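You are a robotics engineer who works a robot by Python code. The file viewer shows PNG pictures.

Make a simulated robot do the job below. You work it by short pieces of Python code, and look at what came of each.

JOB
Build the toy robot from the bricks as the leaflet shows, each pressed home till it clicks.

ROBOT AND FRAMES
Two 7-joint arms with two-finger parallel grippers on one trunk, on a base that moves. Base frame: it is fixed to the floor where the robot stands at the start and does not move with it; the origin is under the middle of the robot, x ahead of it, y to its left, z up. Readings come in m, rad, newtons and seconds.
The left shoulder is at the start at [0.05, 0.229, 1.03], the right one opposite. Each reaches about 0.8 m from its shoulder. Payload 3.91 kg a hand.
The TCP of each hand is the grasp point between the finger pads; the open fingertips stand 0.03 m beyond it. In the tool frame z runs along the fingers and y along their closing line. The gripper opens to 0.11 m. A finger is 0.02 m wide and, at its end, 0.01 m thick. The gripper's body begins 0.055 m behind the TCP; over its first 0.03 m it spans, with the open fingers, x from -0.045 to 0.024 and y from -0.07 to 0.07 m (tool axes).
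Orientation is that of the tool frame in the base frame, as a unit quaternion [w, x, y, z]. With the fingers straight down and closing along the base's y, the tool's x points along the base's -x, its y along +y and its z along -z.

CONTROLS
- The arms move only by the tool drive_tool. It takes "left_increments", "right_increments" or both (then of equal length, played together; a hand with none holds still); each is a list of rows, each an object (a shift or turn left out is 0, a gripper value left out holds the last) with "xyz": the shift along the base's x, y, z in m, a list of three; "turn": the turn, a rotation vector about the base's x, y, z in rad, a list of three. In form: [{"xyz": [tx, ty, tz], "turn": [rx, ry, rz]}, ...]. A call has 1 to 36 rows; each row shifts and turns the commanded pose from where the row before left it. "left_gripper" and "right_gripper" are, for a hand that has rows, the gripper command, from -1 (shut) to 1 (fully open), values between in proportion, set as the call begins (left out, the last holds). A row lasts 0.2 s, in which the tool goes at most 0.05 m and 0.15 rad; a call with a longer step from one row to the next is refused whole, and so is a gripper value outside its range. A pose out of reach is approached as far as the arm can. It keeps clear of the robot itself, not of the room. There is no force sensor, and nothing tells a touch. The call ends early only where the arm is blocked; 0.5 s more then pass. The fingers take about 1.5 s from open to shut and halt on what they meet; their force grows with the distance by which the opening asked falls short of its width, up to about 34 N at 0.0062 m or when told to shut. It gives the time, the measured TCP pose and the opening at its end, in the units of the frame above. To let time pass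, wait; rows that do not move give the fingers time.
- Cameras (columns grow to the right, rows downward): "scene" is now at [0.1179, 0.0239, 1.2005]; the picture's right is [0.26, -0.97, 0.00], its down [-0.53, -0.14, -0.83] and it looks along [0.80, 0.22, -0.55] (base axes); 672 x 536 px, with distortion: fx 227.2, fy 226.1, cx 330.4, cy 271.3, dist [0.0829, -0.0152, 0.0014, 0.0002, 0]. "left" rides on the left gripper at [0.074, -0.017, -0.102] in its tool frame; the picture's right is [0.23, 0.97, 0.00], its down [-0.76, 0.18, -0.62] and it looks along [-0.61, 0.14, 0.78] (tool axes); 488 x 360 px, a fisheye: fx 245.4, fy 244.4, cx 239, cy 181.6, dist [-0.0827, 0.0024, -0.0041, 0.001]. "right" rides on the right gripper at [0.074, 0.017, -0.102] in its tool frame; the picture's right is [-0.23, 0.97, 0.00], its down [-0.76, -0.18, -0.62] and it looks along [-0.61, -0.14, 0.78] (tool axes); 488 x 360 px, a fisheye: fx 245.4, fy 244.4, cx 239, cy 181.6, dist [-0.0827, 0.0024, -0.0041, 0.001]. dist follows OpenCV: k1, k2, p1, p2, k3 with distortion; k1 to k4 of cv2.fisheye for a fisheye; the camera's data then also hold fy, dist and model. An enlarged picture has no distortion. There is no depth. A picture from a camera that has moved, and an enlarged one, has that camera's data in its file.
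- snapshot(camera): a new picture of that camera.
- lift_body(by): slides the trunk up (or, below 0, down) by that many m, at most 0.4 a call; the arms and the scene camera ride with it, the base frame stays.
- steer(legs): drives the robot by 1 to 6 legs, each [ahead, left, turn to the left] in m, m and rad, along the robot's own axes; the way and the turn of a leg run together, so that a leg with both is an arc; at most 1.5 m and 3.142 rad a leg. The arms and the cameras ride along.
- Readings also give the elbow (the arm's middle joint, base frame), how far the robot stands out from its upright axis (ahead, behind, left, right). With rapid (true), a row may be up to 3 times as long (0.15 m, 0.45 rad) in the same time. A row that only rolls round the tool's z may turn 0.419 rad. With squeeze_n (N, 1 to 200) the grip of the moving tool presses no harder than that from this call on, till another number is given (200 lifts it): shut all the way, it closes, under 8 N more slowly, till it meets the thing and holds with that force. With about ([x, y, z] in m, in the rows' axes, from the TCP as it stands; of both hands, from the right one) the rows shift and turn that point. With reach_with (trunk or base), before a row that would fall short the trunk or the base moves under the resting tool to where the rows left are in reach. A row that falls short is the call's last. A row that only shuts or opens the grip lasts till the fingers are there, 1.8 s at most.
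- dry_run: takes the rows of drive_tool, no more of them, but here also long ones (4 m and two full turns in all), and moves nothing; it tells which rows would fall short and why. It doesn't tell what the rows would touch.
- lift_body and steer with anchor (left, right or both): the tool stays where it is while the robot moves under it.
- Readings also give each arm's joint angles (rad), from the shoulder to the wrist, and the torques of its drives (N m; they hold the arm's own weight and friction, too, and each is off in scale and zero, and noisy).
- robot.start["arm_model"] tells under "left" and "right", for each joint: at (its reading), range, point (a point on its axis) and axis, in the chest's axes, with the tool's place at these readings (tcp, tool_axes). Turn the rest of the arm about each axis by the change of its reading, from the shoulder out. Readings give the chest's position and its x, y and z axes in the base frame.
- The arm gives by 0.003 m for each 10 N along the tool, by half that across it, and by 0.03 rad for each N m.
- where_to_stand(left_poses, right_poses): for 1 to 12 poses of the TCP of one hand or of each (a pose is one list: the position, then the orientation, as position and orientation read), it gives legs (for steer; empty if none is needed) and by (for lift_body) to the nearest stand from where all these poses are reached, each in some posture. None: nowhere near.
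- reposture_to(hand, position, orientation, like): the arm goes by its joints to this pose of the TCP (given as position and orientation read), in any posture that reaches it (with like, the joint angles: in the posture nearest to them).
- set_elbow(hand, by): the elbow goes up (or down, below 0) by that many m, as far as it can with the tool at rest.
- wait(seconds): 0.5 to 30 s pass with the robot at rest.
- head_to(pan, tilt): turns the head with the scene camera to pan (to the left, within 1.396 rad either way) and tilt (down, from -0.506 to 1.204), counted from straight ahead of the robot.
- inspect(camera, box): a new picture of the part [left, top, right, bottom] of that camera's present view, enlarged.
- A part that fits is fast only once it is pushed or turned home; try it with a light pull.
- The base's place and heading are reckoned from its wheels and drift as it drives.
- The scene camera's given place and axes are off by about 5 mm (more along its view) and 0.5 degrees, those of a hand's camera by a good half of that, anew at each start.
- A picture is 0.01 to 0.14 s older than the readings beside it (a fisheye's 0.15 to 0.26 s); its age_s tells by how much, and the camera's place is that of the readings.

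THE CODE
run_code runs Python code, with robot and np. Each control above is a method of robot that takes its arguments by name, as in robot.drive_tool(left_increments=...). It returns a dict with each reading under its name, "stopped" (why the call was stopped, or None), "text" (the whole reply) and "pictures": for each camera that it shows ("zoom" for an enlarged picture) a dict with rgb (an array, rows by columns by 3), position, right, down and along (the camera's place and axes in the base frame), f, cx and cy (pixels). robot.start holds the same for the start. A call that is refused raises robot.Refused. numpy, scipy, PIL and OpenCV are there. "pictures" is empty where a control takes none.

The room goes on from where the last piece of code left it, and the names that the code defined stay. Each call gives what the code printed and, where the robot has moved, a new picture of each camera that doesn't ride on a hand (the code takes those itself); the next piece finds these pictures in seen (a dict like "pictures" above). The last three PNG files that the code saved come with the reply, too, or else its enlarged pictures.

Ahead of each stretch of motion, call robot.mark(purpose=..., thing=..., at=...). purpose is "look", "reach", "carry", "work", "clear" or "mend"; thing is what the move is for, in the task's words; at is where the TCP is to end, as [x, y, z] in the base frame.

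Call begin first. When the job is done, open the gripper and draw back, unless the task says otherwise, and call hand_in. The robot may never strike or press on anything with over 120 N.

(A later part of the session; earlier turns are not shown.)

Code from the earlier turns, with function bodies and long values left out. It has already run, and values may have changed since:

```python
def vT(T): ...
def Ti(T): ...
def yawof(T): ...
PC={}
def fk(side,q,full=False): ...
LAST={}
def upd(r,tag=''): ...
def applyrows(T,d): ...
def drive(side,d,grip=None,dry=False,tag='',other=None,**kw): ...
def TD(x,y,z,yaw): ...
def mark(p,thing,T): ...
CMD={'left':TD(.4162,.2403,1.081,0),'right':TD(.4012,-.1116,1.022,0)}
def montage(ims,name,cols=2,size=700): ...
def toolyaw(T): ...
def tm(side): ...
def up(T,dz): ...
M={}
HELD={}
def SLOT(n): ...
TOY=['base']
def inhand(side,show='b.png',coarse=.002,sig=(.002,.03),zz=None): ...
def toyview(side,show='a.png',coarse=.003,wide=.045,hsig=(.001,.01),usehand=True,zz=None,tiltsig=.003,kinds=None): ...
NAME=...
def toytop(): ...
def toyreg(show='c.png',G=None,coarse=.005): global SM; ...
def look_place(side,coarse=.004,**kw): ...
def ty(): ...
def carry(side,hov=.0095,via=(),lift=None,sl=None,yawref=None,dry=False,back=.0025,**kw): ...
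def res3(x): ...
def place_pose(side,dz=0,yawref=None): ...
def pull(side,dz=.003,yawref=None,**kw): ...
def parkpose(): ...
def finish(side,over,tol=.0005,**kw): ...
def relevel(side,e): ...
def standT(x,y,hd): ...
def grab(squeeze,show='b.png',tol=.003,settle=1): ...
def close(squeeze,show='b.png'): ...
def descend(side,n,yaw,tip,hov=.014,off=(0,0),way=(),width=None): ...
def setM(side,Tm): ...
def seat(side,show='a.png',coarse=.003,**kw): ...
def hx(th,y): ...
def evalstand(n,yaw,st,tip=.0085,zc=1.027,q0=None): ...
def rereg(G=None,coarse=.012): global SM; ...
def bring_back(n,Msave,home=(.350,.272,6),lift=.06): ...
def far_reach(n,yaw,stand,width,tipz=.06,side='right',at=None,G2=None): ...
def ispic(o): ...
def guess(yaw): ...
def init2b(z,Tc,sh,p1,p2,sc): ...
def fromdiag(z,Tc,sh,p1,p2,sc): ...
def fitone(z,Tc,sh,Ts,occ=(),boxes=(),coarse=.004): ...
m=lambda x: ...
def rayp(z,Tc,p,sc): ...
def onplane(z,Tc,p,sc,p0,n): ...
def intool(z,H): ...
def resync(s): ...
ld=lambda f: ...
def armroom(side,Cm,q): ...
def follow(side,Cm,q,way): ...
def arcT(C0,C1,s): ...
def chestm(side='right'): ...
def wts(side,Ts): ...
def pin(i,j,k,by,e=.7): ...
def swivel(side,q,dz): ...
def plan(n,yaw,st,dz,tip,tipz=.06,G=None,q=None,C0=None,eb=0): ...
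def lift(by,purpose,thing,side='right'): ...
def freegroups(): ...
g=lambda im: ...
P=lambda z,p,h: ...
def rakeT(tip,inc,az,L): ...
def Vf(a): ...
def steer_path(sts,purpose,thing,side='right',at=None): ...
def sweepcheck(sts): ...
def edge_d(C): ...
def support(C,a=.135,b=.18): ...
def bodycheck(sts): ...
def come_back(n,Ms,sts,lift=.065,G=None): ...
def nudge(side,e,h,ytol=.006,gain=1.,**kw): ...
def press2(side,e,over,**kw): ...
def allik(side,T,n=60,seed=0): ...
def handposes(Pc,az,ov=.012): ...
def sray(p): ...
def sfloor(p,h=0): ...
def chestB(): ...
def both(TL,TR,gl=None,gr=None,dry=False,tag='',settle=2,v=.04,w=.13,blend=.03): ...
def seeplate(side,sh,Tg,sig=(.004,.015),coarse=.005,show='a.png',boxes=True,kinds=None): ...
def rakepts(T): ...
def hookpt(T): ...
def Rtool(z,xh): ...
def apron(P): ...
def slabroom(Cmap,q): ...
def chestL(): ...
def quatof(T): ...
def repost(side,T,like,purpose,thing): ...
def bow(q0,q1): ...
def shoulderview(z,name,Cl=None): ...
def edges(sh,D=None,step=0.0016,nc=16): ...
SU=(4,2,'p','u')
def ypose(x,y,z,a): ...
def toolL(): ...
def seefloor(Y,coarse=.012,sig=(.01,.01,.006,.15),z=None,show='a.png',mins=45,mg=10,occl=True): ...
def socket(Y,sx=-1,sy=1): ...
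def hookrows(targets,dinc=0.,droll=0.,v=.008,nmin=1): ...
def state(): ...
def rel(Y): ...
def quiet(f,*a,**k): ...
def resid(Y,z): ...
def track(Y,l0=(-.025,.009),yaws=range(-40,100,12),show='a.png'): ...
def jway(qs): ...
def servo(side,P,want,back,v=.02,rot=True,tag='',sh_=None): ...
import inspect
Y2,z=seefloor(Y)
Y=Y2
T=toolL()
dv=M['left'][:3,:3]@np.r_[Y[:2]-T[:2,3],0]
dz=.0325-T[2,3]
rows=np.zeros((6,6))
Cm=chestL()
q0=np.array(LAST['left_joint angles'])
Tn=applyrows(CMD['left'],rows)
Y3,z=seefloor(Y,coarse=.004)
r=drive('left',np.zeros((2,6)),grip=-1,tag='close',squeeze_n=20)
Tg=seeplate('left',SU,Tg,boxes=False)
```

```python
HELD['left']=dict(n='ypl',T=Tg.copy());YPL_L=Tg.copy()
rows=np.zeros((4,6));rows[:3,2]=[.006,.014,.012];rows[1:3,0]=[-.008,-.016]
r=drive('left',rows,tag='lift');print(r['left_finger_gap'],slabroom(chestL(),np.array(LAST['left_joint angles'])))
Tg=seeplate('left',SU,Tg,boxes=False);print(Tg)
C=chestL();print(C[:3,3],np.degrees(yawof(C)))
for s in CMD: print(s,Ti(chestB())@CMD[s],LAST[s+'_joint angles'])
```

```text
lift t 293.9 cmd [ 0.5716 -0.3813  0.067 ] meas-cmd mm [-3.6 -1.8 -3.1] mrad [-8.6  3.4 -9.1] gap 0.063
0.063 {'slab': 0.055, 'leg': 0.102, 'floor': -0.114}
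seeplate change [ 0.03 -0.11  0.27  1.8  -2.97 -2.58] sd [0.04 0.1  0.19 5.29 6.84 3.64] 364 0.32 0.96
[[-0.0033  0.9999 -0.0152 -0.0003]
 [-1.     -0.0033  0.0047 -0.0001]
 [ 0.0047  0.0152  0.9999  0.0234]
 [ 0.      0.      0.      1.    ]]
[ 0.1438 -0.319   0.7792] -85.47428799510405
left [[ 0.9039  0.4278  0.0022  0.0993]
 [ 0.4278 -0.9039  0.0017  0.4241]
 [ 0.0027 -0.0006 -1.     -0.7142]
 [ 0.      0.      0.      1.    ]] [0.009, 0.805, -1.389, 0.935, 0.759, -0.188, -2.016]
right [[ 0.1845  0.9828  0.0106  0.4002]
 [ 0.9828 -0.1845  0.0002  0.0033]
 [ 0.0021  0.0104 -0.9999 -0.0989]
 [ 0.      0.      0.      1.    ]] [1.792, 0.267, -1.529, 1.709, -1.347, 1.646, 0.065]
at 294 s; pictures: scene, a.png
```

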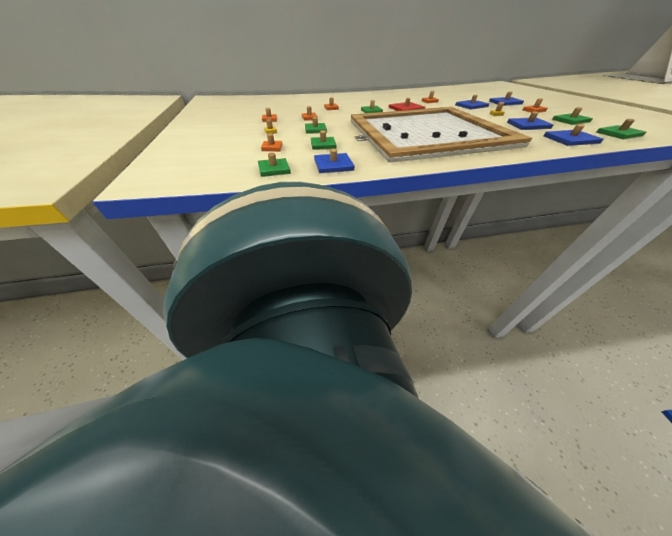

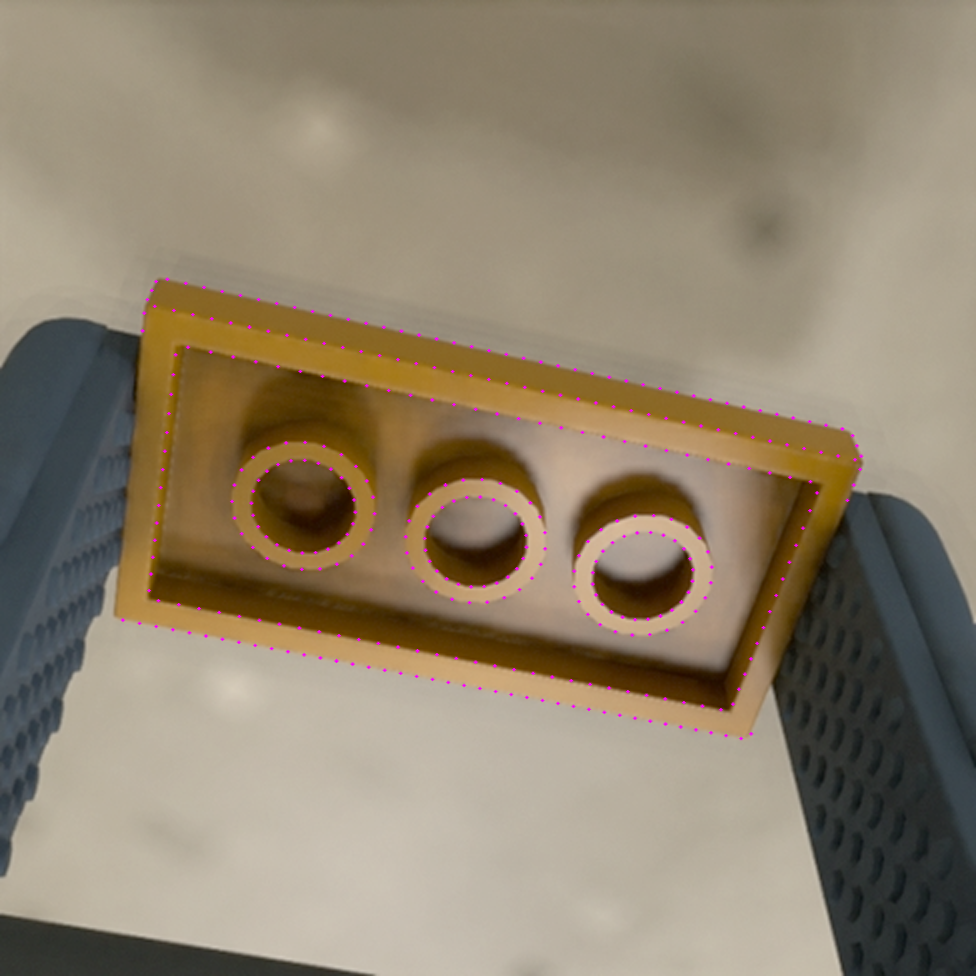

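```python
q=np.array(LAST['left_joint angles']);C=chestL();N=standT(-.08,-.20,-78);N[2,3]=C[2,3]
print([slabroom(arcT(C,N,s),q) for s in np.linspace(0,1,6)])
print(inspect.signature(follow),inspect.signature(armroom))
# left arm way in chest frame
T0=fk('left',q);print(T0)
Cm=N.copy();Cm[2,3]=1.13
def cf(x,y,z,yaw): return Cm@TD(x,y,z,np.radians(yaw))
print(np.degrees(toolyaw(T0)))
for way in ([cf(.17,.42,-.5,-110),cf(.24,.40,-.28,-55),cf(.255,.38,-.08,-10)],[cf(.22,.42,-.55,-110),cf(.30,.40,-.3,-55),cf(.255,.38,-.08,-10)]):
    try: print(follow('left',Cm,q,way))
    except Exception as e: print('err',e)
```

```text
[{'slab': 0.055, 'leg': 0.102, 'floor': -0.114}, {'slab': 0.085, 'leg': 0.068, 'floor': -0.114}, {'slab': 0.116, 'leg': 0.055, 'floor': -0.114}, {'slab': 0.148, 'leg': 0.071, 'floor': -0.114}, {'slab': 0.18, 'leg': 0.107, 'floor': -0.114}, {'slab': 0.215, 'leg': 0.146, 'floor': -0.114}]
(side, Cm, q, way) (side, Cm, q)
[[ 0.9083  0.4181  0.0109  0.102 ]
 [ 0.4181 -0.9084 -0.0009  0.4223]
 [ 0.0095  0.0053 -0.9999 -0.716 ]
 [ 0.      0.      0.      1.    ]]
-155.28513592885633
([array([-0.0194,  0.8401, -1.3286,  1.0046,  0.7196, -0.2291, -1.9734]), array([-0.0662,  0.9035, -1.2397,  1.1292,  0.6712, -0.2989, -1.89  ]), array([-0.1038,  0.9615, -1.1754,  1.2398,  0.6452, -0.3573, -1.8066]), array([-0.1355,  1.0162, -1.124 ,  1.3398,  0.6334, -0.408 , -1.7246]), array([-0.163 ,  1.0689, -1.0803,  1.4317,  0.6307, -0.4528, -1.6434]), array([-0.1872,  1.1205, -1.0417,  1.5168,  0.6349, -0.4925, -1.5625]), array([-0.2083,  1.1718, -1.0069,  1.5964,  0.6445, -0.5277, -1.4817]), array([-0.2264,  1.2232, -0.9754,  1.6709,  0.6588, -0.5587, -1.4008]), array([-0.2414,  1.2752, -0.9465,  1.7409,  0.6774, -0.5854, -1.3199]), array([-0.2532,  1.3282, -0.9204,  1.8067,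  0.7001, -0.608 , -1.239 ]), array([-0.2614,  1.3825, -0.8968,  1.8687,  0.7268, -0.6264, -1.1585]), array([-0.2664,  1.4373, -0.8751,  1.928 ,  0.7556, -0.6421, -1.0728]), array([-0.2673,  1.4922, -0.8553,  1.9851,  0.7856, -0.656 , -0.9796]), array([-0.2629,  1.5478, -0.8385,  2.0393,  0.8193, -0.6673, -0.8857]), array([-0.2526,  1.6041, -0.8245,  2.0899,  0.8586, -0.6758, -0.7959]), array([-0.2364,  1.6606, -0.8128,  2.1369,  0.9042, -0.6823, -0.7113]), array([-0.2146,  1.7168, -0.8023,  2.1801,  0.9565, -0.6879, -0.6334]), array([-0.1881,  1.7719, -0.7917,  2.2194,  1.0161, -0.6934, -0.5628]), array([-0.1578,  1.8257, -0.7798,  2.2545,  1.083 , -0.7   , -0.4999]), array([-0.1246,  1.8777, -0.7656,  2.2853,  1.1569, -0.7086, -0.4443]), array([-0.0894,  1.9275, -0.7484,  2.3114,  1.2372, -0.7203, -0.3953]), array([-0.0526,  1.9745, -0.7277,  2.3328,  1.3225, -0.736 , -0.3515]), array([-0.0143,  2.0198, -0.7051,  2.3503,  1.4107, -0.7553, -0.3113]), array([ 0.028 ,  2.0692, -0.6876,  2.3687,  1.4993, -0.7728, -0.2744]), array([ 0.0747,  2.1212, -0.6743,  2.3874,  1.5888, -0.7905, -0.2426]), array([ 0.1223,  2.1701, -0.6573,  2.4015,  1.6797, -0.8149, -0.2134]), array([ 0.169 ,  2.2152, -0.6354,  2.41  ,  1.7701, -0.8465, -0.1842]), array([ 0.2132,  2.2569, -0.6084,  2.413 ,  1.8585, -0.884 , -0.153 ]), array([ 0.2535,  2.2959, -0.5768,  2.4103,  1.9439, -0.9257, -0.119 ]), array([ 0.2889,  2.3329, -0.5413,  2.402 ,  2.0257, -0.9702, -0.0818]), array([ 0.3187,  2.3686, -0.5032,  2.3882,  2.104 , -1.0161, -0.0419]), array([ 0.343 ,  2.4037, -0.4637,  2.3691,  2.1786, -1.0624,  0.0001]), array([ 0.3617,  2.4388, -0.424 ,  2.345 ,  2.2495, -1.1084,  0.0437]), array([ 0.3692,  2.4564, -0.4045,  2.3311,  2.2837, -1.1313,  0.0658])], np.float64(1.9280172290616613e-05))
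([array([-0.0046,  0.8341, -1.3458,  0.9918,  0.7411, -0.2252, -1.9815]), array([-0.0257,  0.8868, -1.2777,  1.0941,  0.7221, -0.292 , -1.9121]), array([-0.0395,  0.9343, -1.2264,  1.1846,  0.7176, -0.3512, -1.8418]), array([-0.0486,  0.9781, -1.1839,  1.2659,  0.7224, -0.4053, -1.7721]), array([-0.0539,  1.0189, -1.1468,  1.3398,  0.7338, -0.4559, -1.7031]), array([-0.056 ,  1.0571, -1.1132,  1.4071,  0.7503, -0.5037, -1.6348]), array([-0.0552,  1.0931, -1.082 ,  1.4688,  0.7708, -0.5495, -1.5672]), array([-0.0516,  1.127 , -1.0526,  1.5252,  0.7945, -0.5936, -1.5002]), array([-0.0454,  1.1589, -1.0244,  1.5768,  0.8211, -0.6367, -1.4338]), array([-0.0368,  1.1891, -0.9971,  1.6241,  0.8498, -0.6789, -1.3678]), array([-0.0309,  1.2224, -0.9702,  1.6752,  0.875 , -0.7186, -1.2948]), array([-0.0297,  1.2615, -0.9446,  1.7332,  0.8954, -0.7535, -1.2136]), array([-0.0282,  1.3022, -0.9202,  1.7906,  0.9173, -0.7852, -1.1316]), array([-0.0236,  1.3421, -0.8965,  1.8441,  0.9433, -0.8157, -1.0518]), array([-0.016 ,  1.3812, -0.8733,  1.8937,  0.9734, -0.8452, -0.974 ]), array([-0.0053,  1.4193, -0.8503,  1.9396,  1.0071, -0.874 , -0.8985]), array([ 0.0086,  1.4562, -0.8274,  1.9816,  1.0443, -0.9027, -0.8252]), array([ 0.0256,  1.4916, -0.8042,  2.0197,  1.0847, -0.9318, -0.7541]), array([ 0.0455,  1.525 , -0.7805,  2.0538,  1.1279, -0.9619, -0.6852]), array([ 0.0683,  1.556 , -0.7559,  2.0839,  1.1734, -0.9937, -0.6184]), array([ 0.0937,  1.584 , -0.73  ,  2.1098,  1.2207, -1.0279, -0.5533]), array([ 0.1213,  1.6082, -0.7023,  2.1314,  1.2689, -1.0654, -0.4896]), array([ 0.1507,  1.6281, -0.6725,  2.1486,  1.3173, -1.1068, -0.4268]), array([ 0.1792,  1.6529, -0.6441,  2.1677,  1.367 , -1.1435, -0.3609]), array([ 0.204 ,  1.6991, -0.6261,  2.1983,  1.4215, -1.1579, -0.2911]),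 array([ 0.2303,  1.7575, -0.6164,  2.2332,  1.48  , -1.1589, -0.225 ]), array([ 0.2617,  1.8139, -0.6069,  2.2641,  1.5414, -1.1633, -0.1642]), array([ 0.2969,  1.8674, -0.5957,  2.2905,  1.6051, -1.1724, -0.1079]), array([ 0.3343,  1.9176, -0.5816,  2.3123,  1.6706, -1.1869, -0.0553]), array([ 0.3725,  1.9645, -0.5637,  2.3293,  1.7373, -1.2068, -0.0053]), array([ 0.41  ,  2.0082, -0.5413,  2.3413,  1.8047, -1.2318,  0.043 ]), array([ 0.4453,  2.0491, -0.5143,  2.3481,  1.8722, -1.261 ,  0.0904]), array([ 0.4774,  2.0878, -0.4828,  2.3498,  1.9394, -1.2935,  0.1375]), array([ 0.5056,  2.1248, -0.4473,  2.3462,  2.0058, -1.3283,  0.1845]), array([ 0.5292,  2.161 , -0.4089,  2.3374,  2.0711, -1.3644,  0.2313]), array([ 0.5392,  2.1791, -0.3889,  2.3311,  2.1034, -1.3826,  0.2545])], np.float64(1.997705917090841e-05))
at 294 s; pictures: none, as the robot has not moved
```

```python
print('toytop',toytop(),'slot',SLOT('b210')[:3,3],np.degrees(ty()))
print('M diff',np.round((M['left']@Ti(M['right']))[:3,3],4),yawof(M['left']@Ti(M['right'])))
steer_path([(-.08,-.245,-79)],'mend','yellow 2x4 plate (back to the table)',side='left')
if not LAST['stopped'] and LAST['left_finger_gap']>.06:
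    lift(.35,'mend','yellow 2x4 plate (back to the table)',side='left')
CB=chestB()
def cb(x,y,z,yaw): return CB@TD(x,y,z,np.radians(yaw))
wl=[cb(.22,.42,-.55,-110),cb(.30,.40,-.3,-55),cb(.255,.38,-.08,-10)]
wr=[cb(.31,-.20,-.085,-73)]
r=both(wl,wr,dry=True);print(r['text'])
```

```text
toytop 0.8755 slot [0.     0.     0.0955] -67.34597033854571
M diff [-0.001  -0.001  -0.0003] 0.00025291999552975075
steer t 296.5 legs [[-0.104, -0.212, 0.113]] chest [-0.0859, -0.2482, 0.781] -78.85 stopped None [array([-2.1, -2.5, -2.5]), array([-1.7, -1.4,  1.4])] gaps 0.063 0.0246
lift_body t 301.3 chest [-0.0873, -0.2476, 1.128] stopped None [array([-2.5, -0.9, -1.8]), array([-1.5, -0.1,  0.5])] gaps 0.063 0.0246 [0.461, 0.295, 0.504, 0.343]
dry 23 every row is in reach
  end errors [ 0.  0.  0. -0. -0. -0.] [ 0.  0.  0. -0.  0.  0.]
every row is in reach
at 301 s; pictures: scene
```

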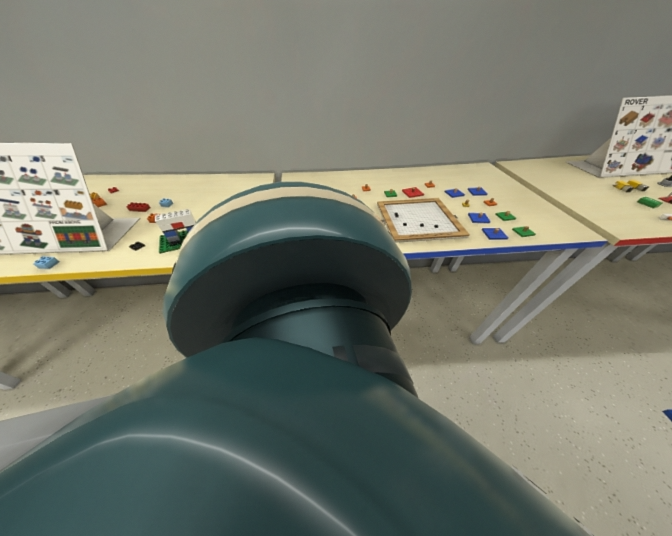

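```python
wr=[cb(.31,-.19,-.11,-73)]
mark('mend','yellow 2x4 plate (back to the table)',wl[-1])
r=both(wl,wr,tag='arms up')
print(LAST['left_joint angles'],LAST['left_elbow'],LAST['right_elbow'],LAST['stands out'])
HOME=[(.10,.11,-20),(.345,.272,6)]
bodycheck(HOME);sweepcheck(HOME)
```

```text
arms up t 306.2 cmd [ 0.3349 -0.4243  1.048 ] meas-cmd mm [-3.8  0.7 -1. ] mrad [  2.9  -5.6 -13.1] gap 0.063
  right meas-cmd [-1.9  1.1  1.5] gap 0.0246
[0.538, 2.15, -0.374, 2.353, 2.08, -1.396, 0.288] [0.3942, -0.1351, 1.2793] [-0.5112, -0.5707, 1.1663] [0.37, 0.295, 0.566, 0.54]
body room [[0.444, 0.371, 0.312, 0.269, 0.243, 0.235, 0.245], [0.245, 0.208, 0.173, 0.14, 0.111, 0.084, 0.042]]
{'left': {'upper': 0.329, 'fore': 0.232, 'wrist': 0.189, 'hand': 0.152}, 'right': {'upper': 0.444, 'fore': 0.307, 'wrist': 0.283, 'hand': 0.215}} hand-toy 0.082 tips 0.211 end [0.6725 0.1115 1.0167]
at 306 s; pictures: scene
```

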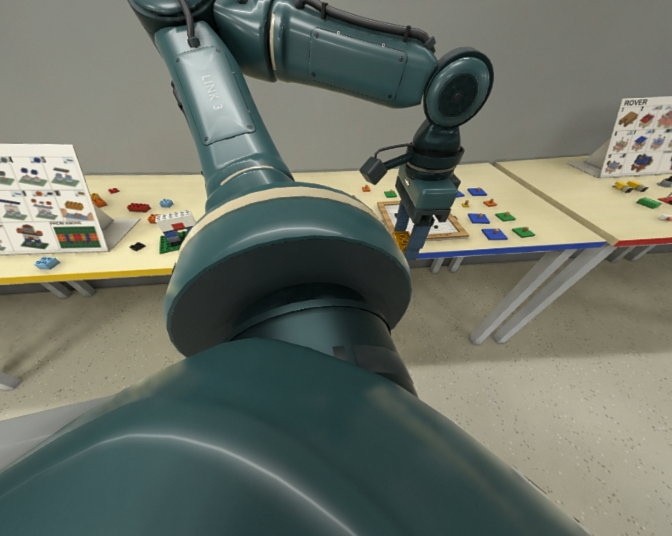

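```python
at=M['right']@place_pose('right')
steer_path(HOME,'carry',NAME['b210'],at=at)
r=robot.head_to(pan=-.2,tilt=.85);upd(r,'head')
print(NAME['b210'],freegroups())
vs=rereg(coarse=.03)
print(chestm()[:3,3],np.degrees(yawof(chestm())))
```

```text
steer t 312.2 legs [[-0.161, 0.388, 1.034], [0.225, 0.192, 0.454]] chest [0.328, 0.2719, 1.1307] 7.23 stopped None [array([-1.4, -4. , -1. ]), array([ 0.1, -2.2,  1.4])] gaps 0.063 0.0246
blue 2x10 plate [['or2'], ['lb1', 'red24']]
scenereg [3.99 5.39 1.79] [-1.1  4.5 -2.6] 1539 0.25 0.95
  map shift at table [1.7 3.9 0. ] -2.6
[0.3377 0.2755 1.1271] 6.696962880792754
at 314 s; pictures: scene, 972_zoom.png, 973_zoom.png
```

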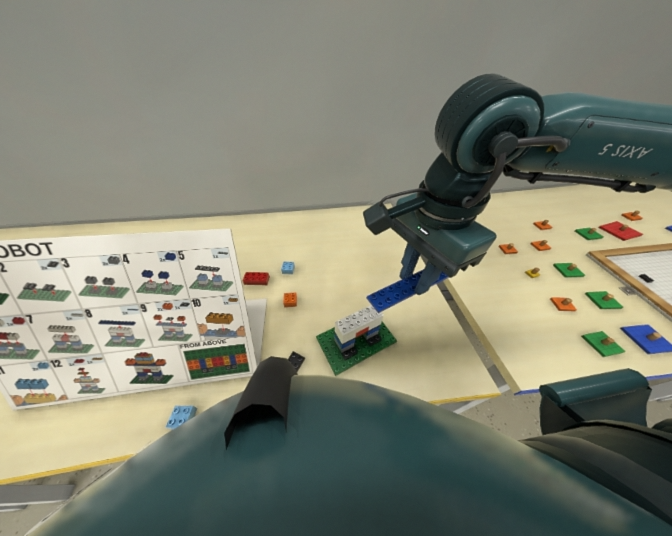

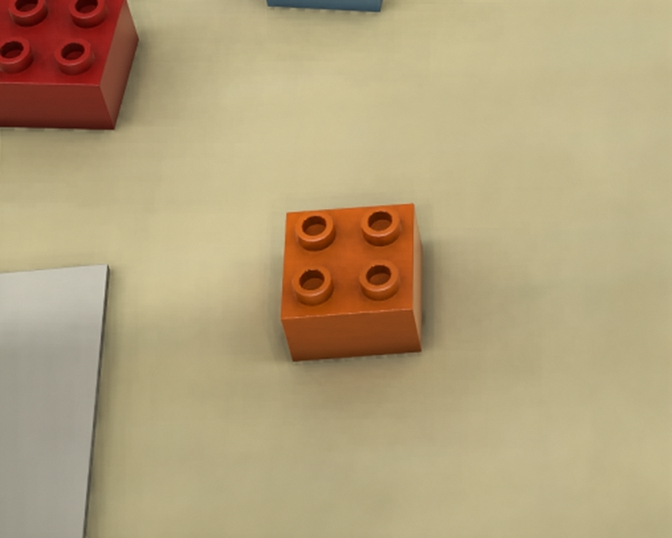

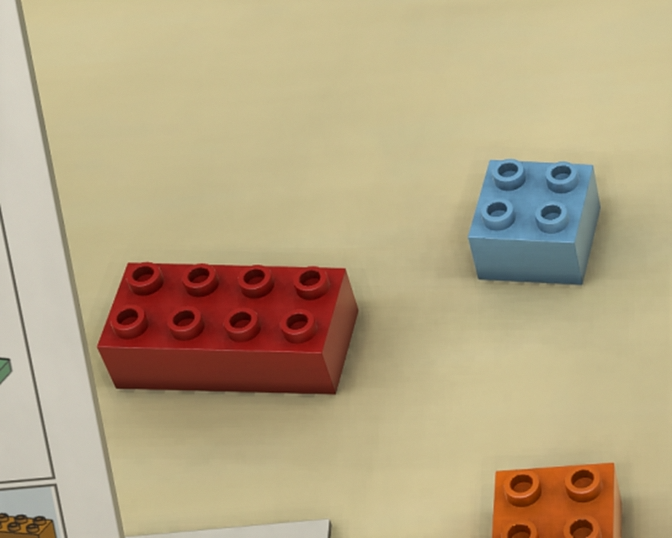

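```python
for n in PC:
    try: s=SLOT(n);sl=(np.round(s[:3,3]*1e3,1).tolist(),round(np.degrees(yawof(s))))
    except Exception as e: sl=None
    print(n,PC[n].get('sh'),np.round(PC[n]['T'][:3,3],4),round(np.degrees(yawof(PC[n]['T'])),1),sl,n in TOY,PC[n].get('held'))
ims=[]
for box in ([80,295,170,360],[135,292,205,350],[180,288,255,348],[0,355,70,412],[55,350,125,405],[115,342,190,398],[175,335,255,390]):
    r=robot.inspect(camera='scene',box=box);ims.append(r['pictures']['zoom']['rgb'])
montage(ims[:3],'a.png',cols=2,size=700);montage(ims[3:],'b.png',cols=2,size=700)
toyreg()
```

```text
w26 (6, 2, 'b') [0.6732 0.1931 0.8518] -67.3 ([0.0, 0.0, 76.4], 0) True False
redpl (2, 2, 'p') [1.0239 0.6216 0.7755] 45.0 ([0.0, 0.0, 152.7], 0) False False
red24 (4, 2, 'b') [0.8714 0.4421 0.7755] 83.1 None False None
yel (4, 2, 'b') [0.9348 0.645  0.7755] 22.7 ([0.0, 0.0, 108.1], 0) False None
blue1 (2, 2, 'b') [0.6855 0.1636 0.8072] -67.3 ([32.0, 0.0, 31.8], 0) True False
lb1 (2, 2, 'b') [0.9051 0.3564 0.7755] -8.9 ([16.0, 0.0, 127.2], 0) False None
grey1 (2, 2, 'b') [0.6855 0.1636 0.7881] -67.3 ([32.0, 0.0, 12.6], 0) True False
or2 (2, 2, 'b') [0.7916 0.3467 0.7755] -179.8 ([64.0, 0.0, 101.8], 0) False None
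white1 (2, 2, 'b') [0.6855 0.1636 0.8327] -67.3 ([32.0, 0.0, 57.2], 0) True False
or1 (2, 2, 'b') [0.906  0.6011 0.7755] 44.8 ([-64.0, 0.0, 101.8], 0) False None
k26 (6, 2, 'p') [0.6732 0.1931 0.8264] -67.3 ([0.0, 0.0, 50.9], 0) True False
k23a (3, 2, 'p') [0.6535 0.2196 0.7818] 22.7 ([-32.0, -8.0, 6.3], 90) True False
k23b (3, 2, 'p') [0.6781 0.1605 0.7818] 22.7 ([32.0, -8.0, 6.3], 90) True False
blue2 (2, 2, 'b') [0.6609 0.2227 0.8072] -67.3 ([-32.0, 0.0, 31.8], 0) True False
red (2, 2, 'b') [0.6732 0.1931 0.8327] -67.3 ([0.0, 0.0, 57.2], 0) True False
ypl (4, 2, 'p') [0.8839 0.0149 0.7755] -54.0 ([0.0, 0.0, 146.4], 0) False True
greyF (2, 2, 'b') [0.6609 0.2227 0.7881] -67.3 ([-32.0, 0.0, 12.6], 0) True False
lbF (2, 2, 'b') [0.5576 0.5281 0.7755] -97.0 ([-16.0, 0.0, 127.2], 0) False None
k22 (2, 2, 'p') [0.6365 0.3323 0.7755] -123.0 ([0.0, 0.0, 101.8], 0) False None
b210 (10, 2, 'p') [0.6708 0.0053 0.7755] 4.4 ([0.0, 0.0, 95.5], 0) False True
base (10, 6, 'p') [0.6732 0.1931 0.7755] -67.3 None True False
white2 (2, 2, 'b') [0.6609 0.2227 0.8327] -67.3 ([-32.0, 0.0, 57.2], 0) True False
green (2, 2, 'b') [0.8419 0.6294 0.7755] 76.1 None False None
scenereg [-0.04  0.15  0.06] [-0.2  0.  -0.2] 1470 0.25 0.95
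toy moved [-0.24  1.5   0.99] 3264 0.71
at 314 s; pictures: a.png, b.png, c.png
```

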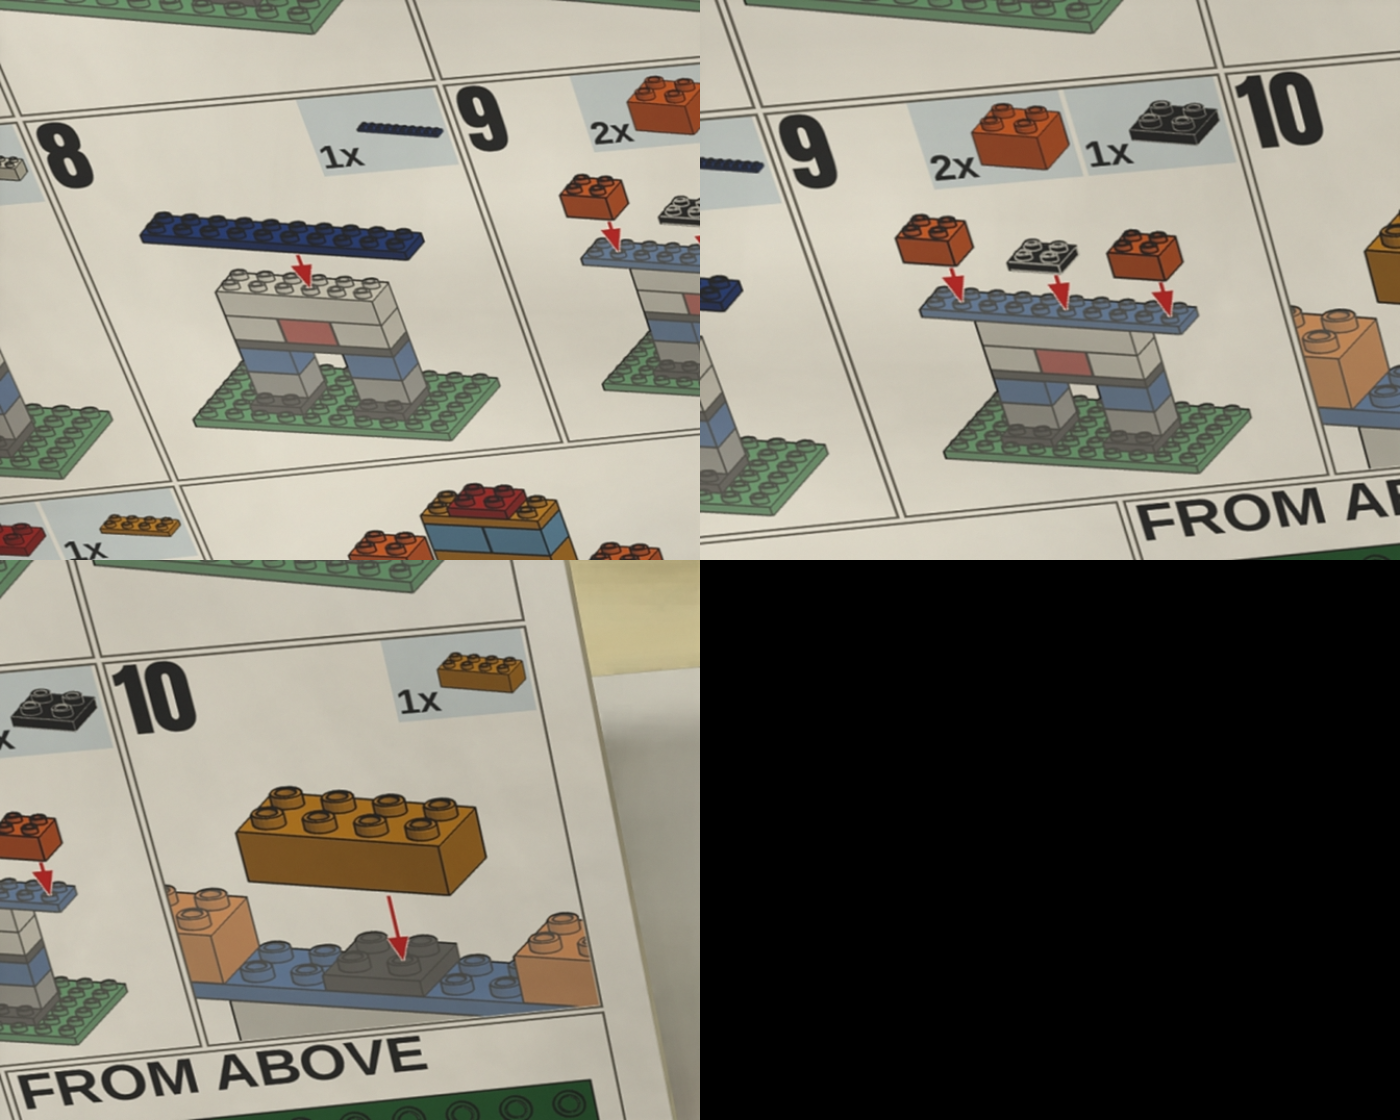

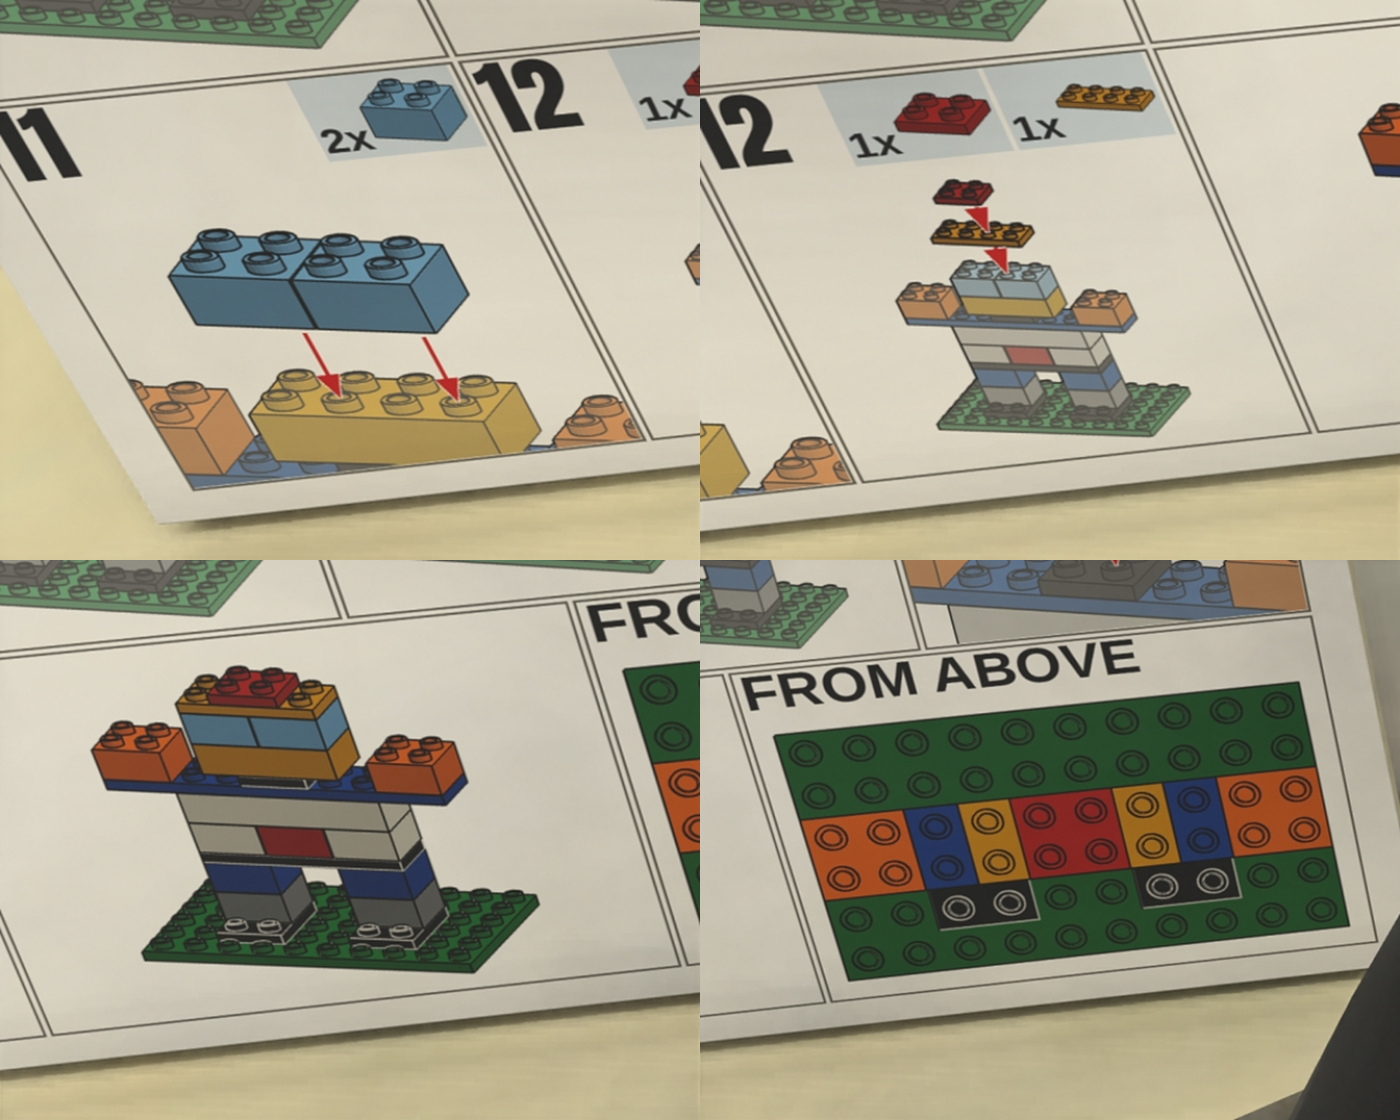

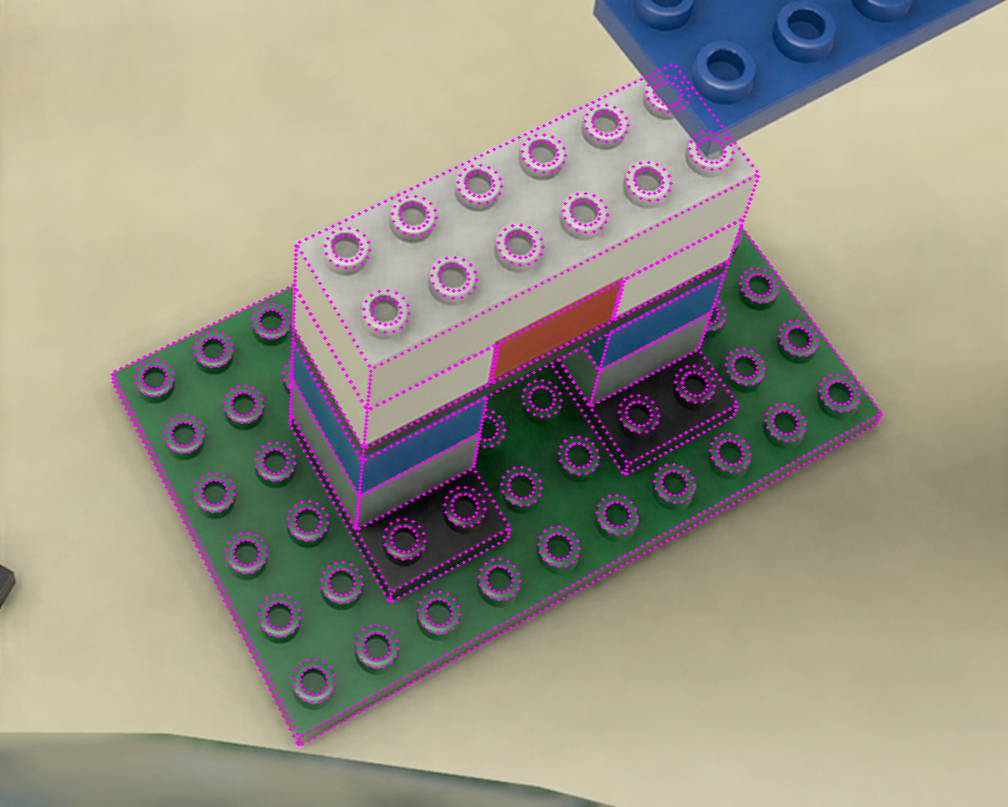

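```python
inhand('right');print(HELD['right'])
print(tm('right'));print(place_pose('right'))
r=carry('right',hov=.012,dry=True)
Cm=chestm();qs,err=follow('right',Cm,np.array(LAST['right_joint angles']),[up(place_pose('right'),.03),place_pose('right')]);print(err,armroom('right',Cm,qs[-1]),np.round(qs[-1],2))
```

```text
inhand: bottom centre in tool mm [-0.54 -0.04 37.27] mrad [-2.3  3.8 -4.1] change [ 0.03  0.1   0.02  7.52 -2.   -0.28] sd [0.06 0.08 0.13 7.13 2.95 1.01] 753 0.21 0.94
{'n': 'b210', 'T': array([[-1.    ,  0.0041, -0.0038, -0.0005],
       [ 0.0041,  1.    , -0.0023, -0.    ],
       [ 0.0038, -0.0023, -1.    ,  0.0373],
       [ 0.    ,  0.    ,  0.    ,  1.    ]])}
[[-0.4016  0.9158 -0.      0.6665]
 [ 0.9158  0.4016  0.      0.1194]
 [-0.     -0.     -1.      1.0136]
 [ 0.      0.      0.      1.    ]]
[[-0.3823  0.924   0.      0.6743]
 [ 0.924   0.3823  0.      0.1944]
 [ 0.      0.     -1.      0.9083]
 [ 0.      0.      0.      1.    ]]
dry 10 every row is in reach
1.8572053968110616e-06 ({'upper': np.float64(0.4347422344220423), 'fore': np.float64(0.19625652319271336), 'wrist': np.float64(0.18486826090490177), 'hand': np.float64(0.11469316263773412)}, array([[ 0.4066,  0.1179,  1.1271],
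       [ 0.4141,  0.0539,  1.1271],
       [ 0.4907,  0.0011,  1.1245],
       [ 0.6805, -0.1056,  1.1167],
       [ 0.692 , -0.0085,  1.1097],
       [ 0.6744,  0.1945,  1.0983],
       [ 0.6744,  0.1945,  1.0433]])) [ 1.53  0.72 -1.64  2.26 -1.65  1.51 -0.31]
at 314 s; pictures: scene, b.png
```

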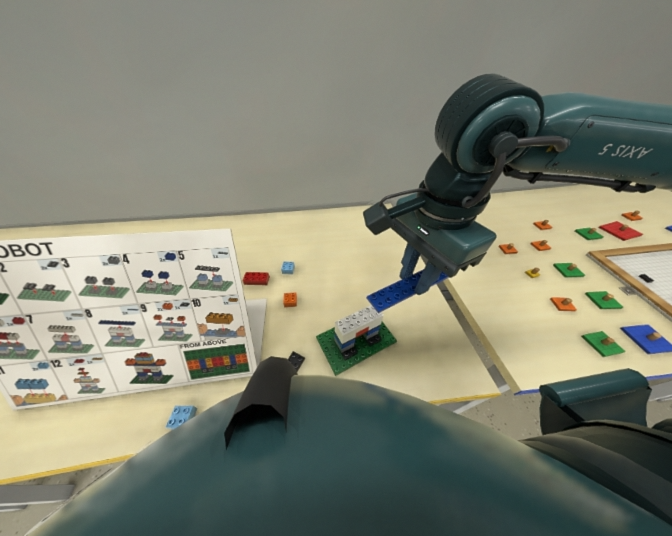

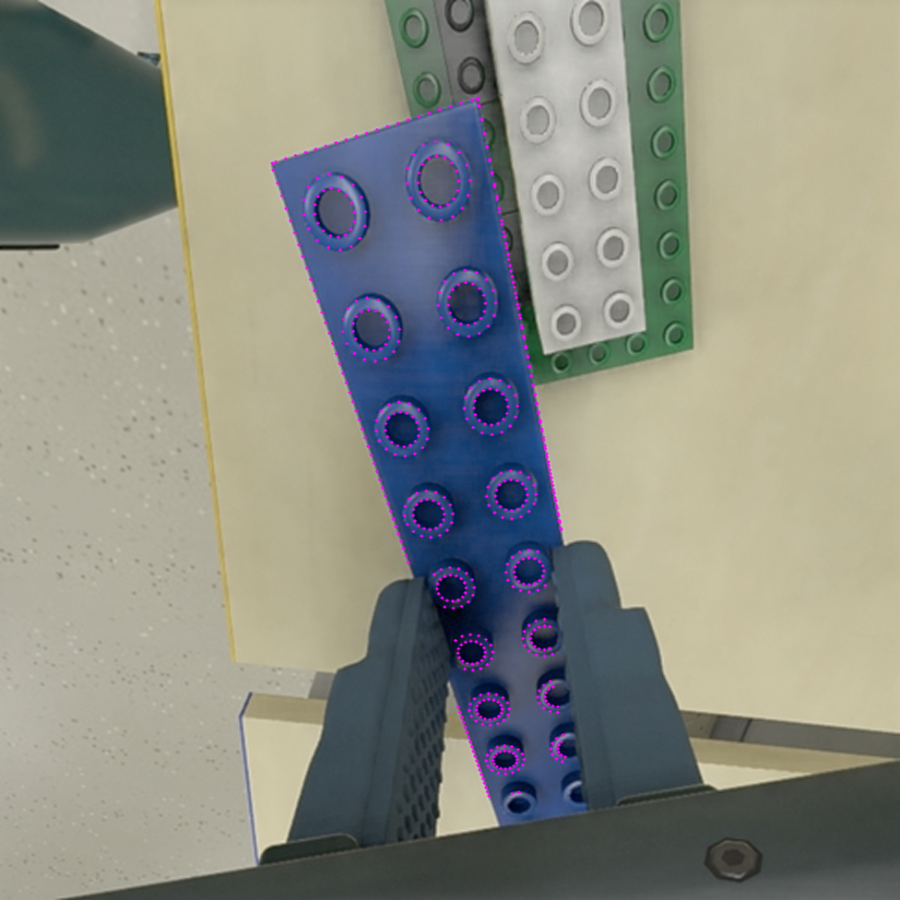

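```python
T0=tm('right')
Tm,e,zz=toyview('right',coarse=.014,wide=.05)
print(np.round(vT(Ti(T0)@Tm)*1e3,1),np.round((Tm[:3,3]-T0[:3,3])*1e3,1))
```

```text
toyview: tool-pred [ 1.9  -0.35  1.53] [-10.4   2.1   0.8] hand change [-0.01 -0.01 -0.05  1.14 -0.1   0.17] fit 5466 0.31 0.91
  piece-place (toy axes) mm [ 67.55 -34.83 106.83] mrad [-2.7 -5.  22. ] sd [0.13 0.12 0.2  0.6  0.64 0.64 0.04 0.05 0.1  4.75 2.16 0.74]
[-1.1  1.6 -1.5  6.1 -8.7 -0.8] [ 1.9 -0.4  1.5]
at 314 s; pictures: a.png
```

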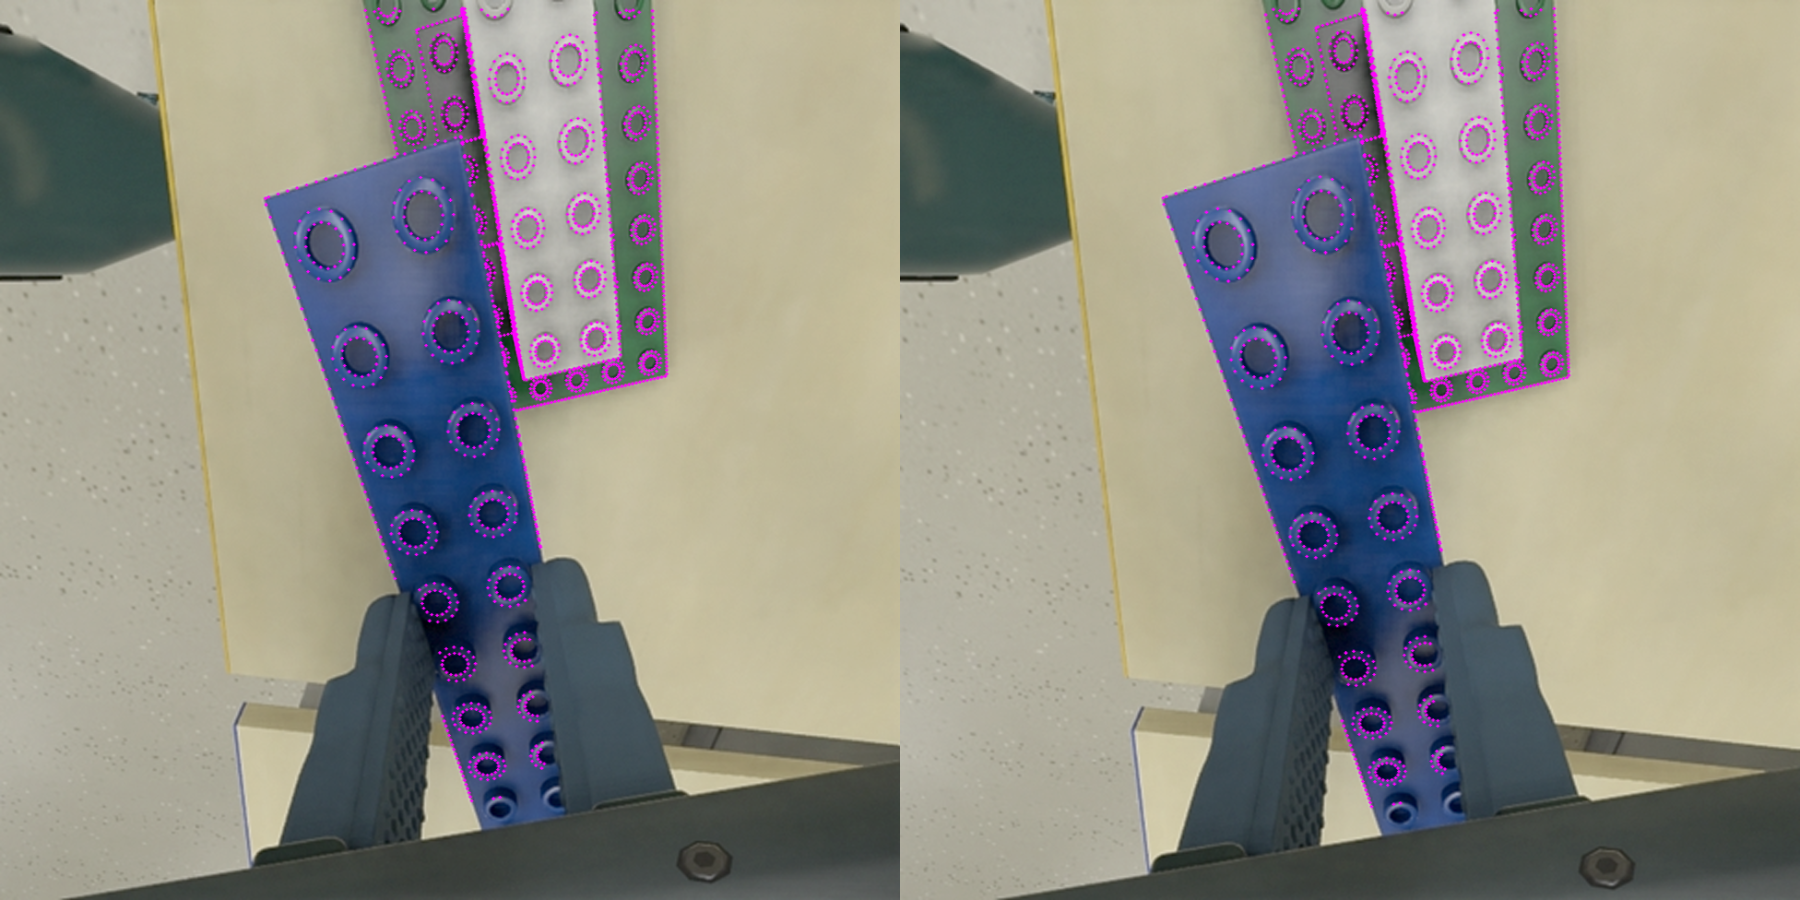

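```python
setM('right',Tm)
def preview(f,*a,**k):
    global drive
    d0=drive;out=[]
    def fake(side,d,grip=None,dry=False,tag='',other=None,**kw):
        out.append((side,np.array(d),grip,kw));raise StopIteration
    drive=fake;m0=robot.mark
    try: f(*a,**k)
    except StopIteration: pass
    finally: drive=d0
    side,d,grip,kw=out[0];T=CMD[side].copy();Ts=[]
    for r_ in d: T=applyrows(T,r_[None]);Ts.append(Ti(M[side])@T)
    return Ts,grip,kw
def show(Ts):
    for T in Ts: print(np.round(T[:3,3],4),round(np.degrees(toolyaw(T)),1))
Ts,gp,kw=preview(carry,'right',hov=.011,dry=True);show(Ts)
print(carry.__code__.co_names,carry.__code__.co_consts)
```

```text
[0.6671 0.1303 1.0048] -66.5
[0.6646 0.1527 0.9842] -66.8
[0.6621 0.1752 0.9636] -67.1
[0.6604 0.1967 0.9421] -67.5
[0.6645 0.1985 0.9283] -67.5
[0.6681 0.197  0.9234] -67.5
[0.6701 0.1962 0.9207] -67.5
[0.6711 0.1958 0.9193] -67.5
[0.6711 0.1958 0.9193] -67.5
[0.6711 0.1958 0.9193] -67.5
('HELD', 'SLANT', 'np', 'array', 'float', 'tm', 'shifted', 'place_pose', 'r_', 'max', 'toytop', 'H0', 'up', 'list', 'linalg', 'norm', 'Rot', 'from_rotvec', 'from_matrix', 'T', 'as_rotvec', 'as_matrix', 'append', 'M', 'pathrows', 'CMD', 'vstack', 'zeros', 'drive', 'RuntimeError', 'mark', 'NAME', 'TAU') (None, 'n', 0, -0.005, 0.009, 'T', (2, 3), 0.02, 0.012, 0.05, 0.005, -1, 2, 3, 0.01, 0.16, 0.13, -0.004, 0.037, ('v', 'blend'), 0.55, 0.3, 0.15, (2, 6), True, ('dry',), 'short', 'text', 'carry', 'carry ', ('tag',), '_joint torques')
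at 314 s; pictures: none, as the robot has not moved
```

```python
carry('right',hov=.011);e=look_place('right',wide=.06)
```

```text
dry 10 every row is in reach
carry b210 t 316.4 cmd [0.6616 0.1965 0.9222] meas-cmd mm [ 1.4 -1.1  0.9] mrad [-8.3  5.5 -3.2] gap 0.0246
inhand: bottom centre in tool mm [-0.55 -0.04 37.27] mrad [-1.9  3.5 -4.7] change [ 0.03  0.    0.05 -1.47 -0.16  0.4 ] sd [0.06 0.07 0.12 7.   2.86 0.99] 747 0.2 0.95
toyview: tool-pred [ 0.55 -0.96  0.53] [-6.5  1.6 -1.5] hand change [-0.   -0.02 -0.02  0.09  0.15 -0.09] fit 3414 0.21 0.94
  piece-place (toy axes) mm [-1.18 -2.53 11.56] mrad [-1.9 -1.7 -1.2] sd [0.24 0.1  0.16 0.73 1.79 0.76 0.04 0.05 0.08 4.51 1.97 0.69]
at 316 s; pictures: scene, a.png
```

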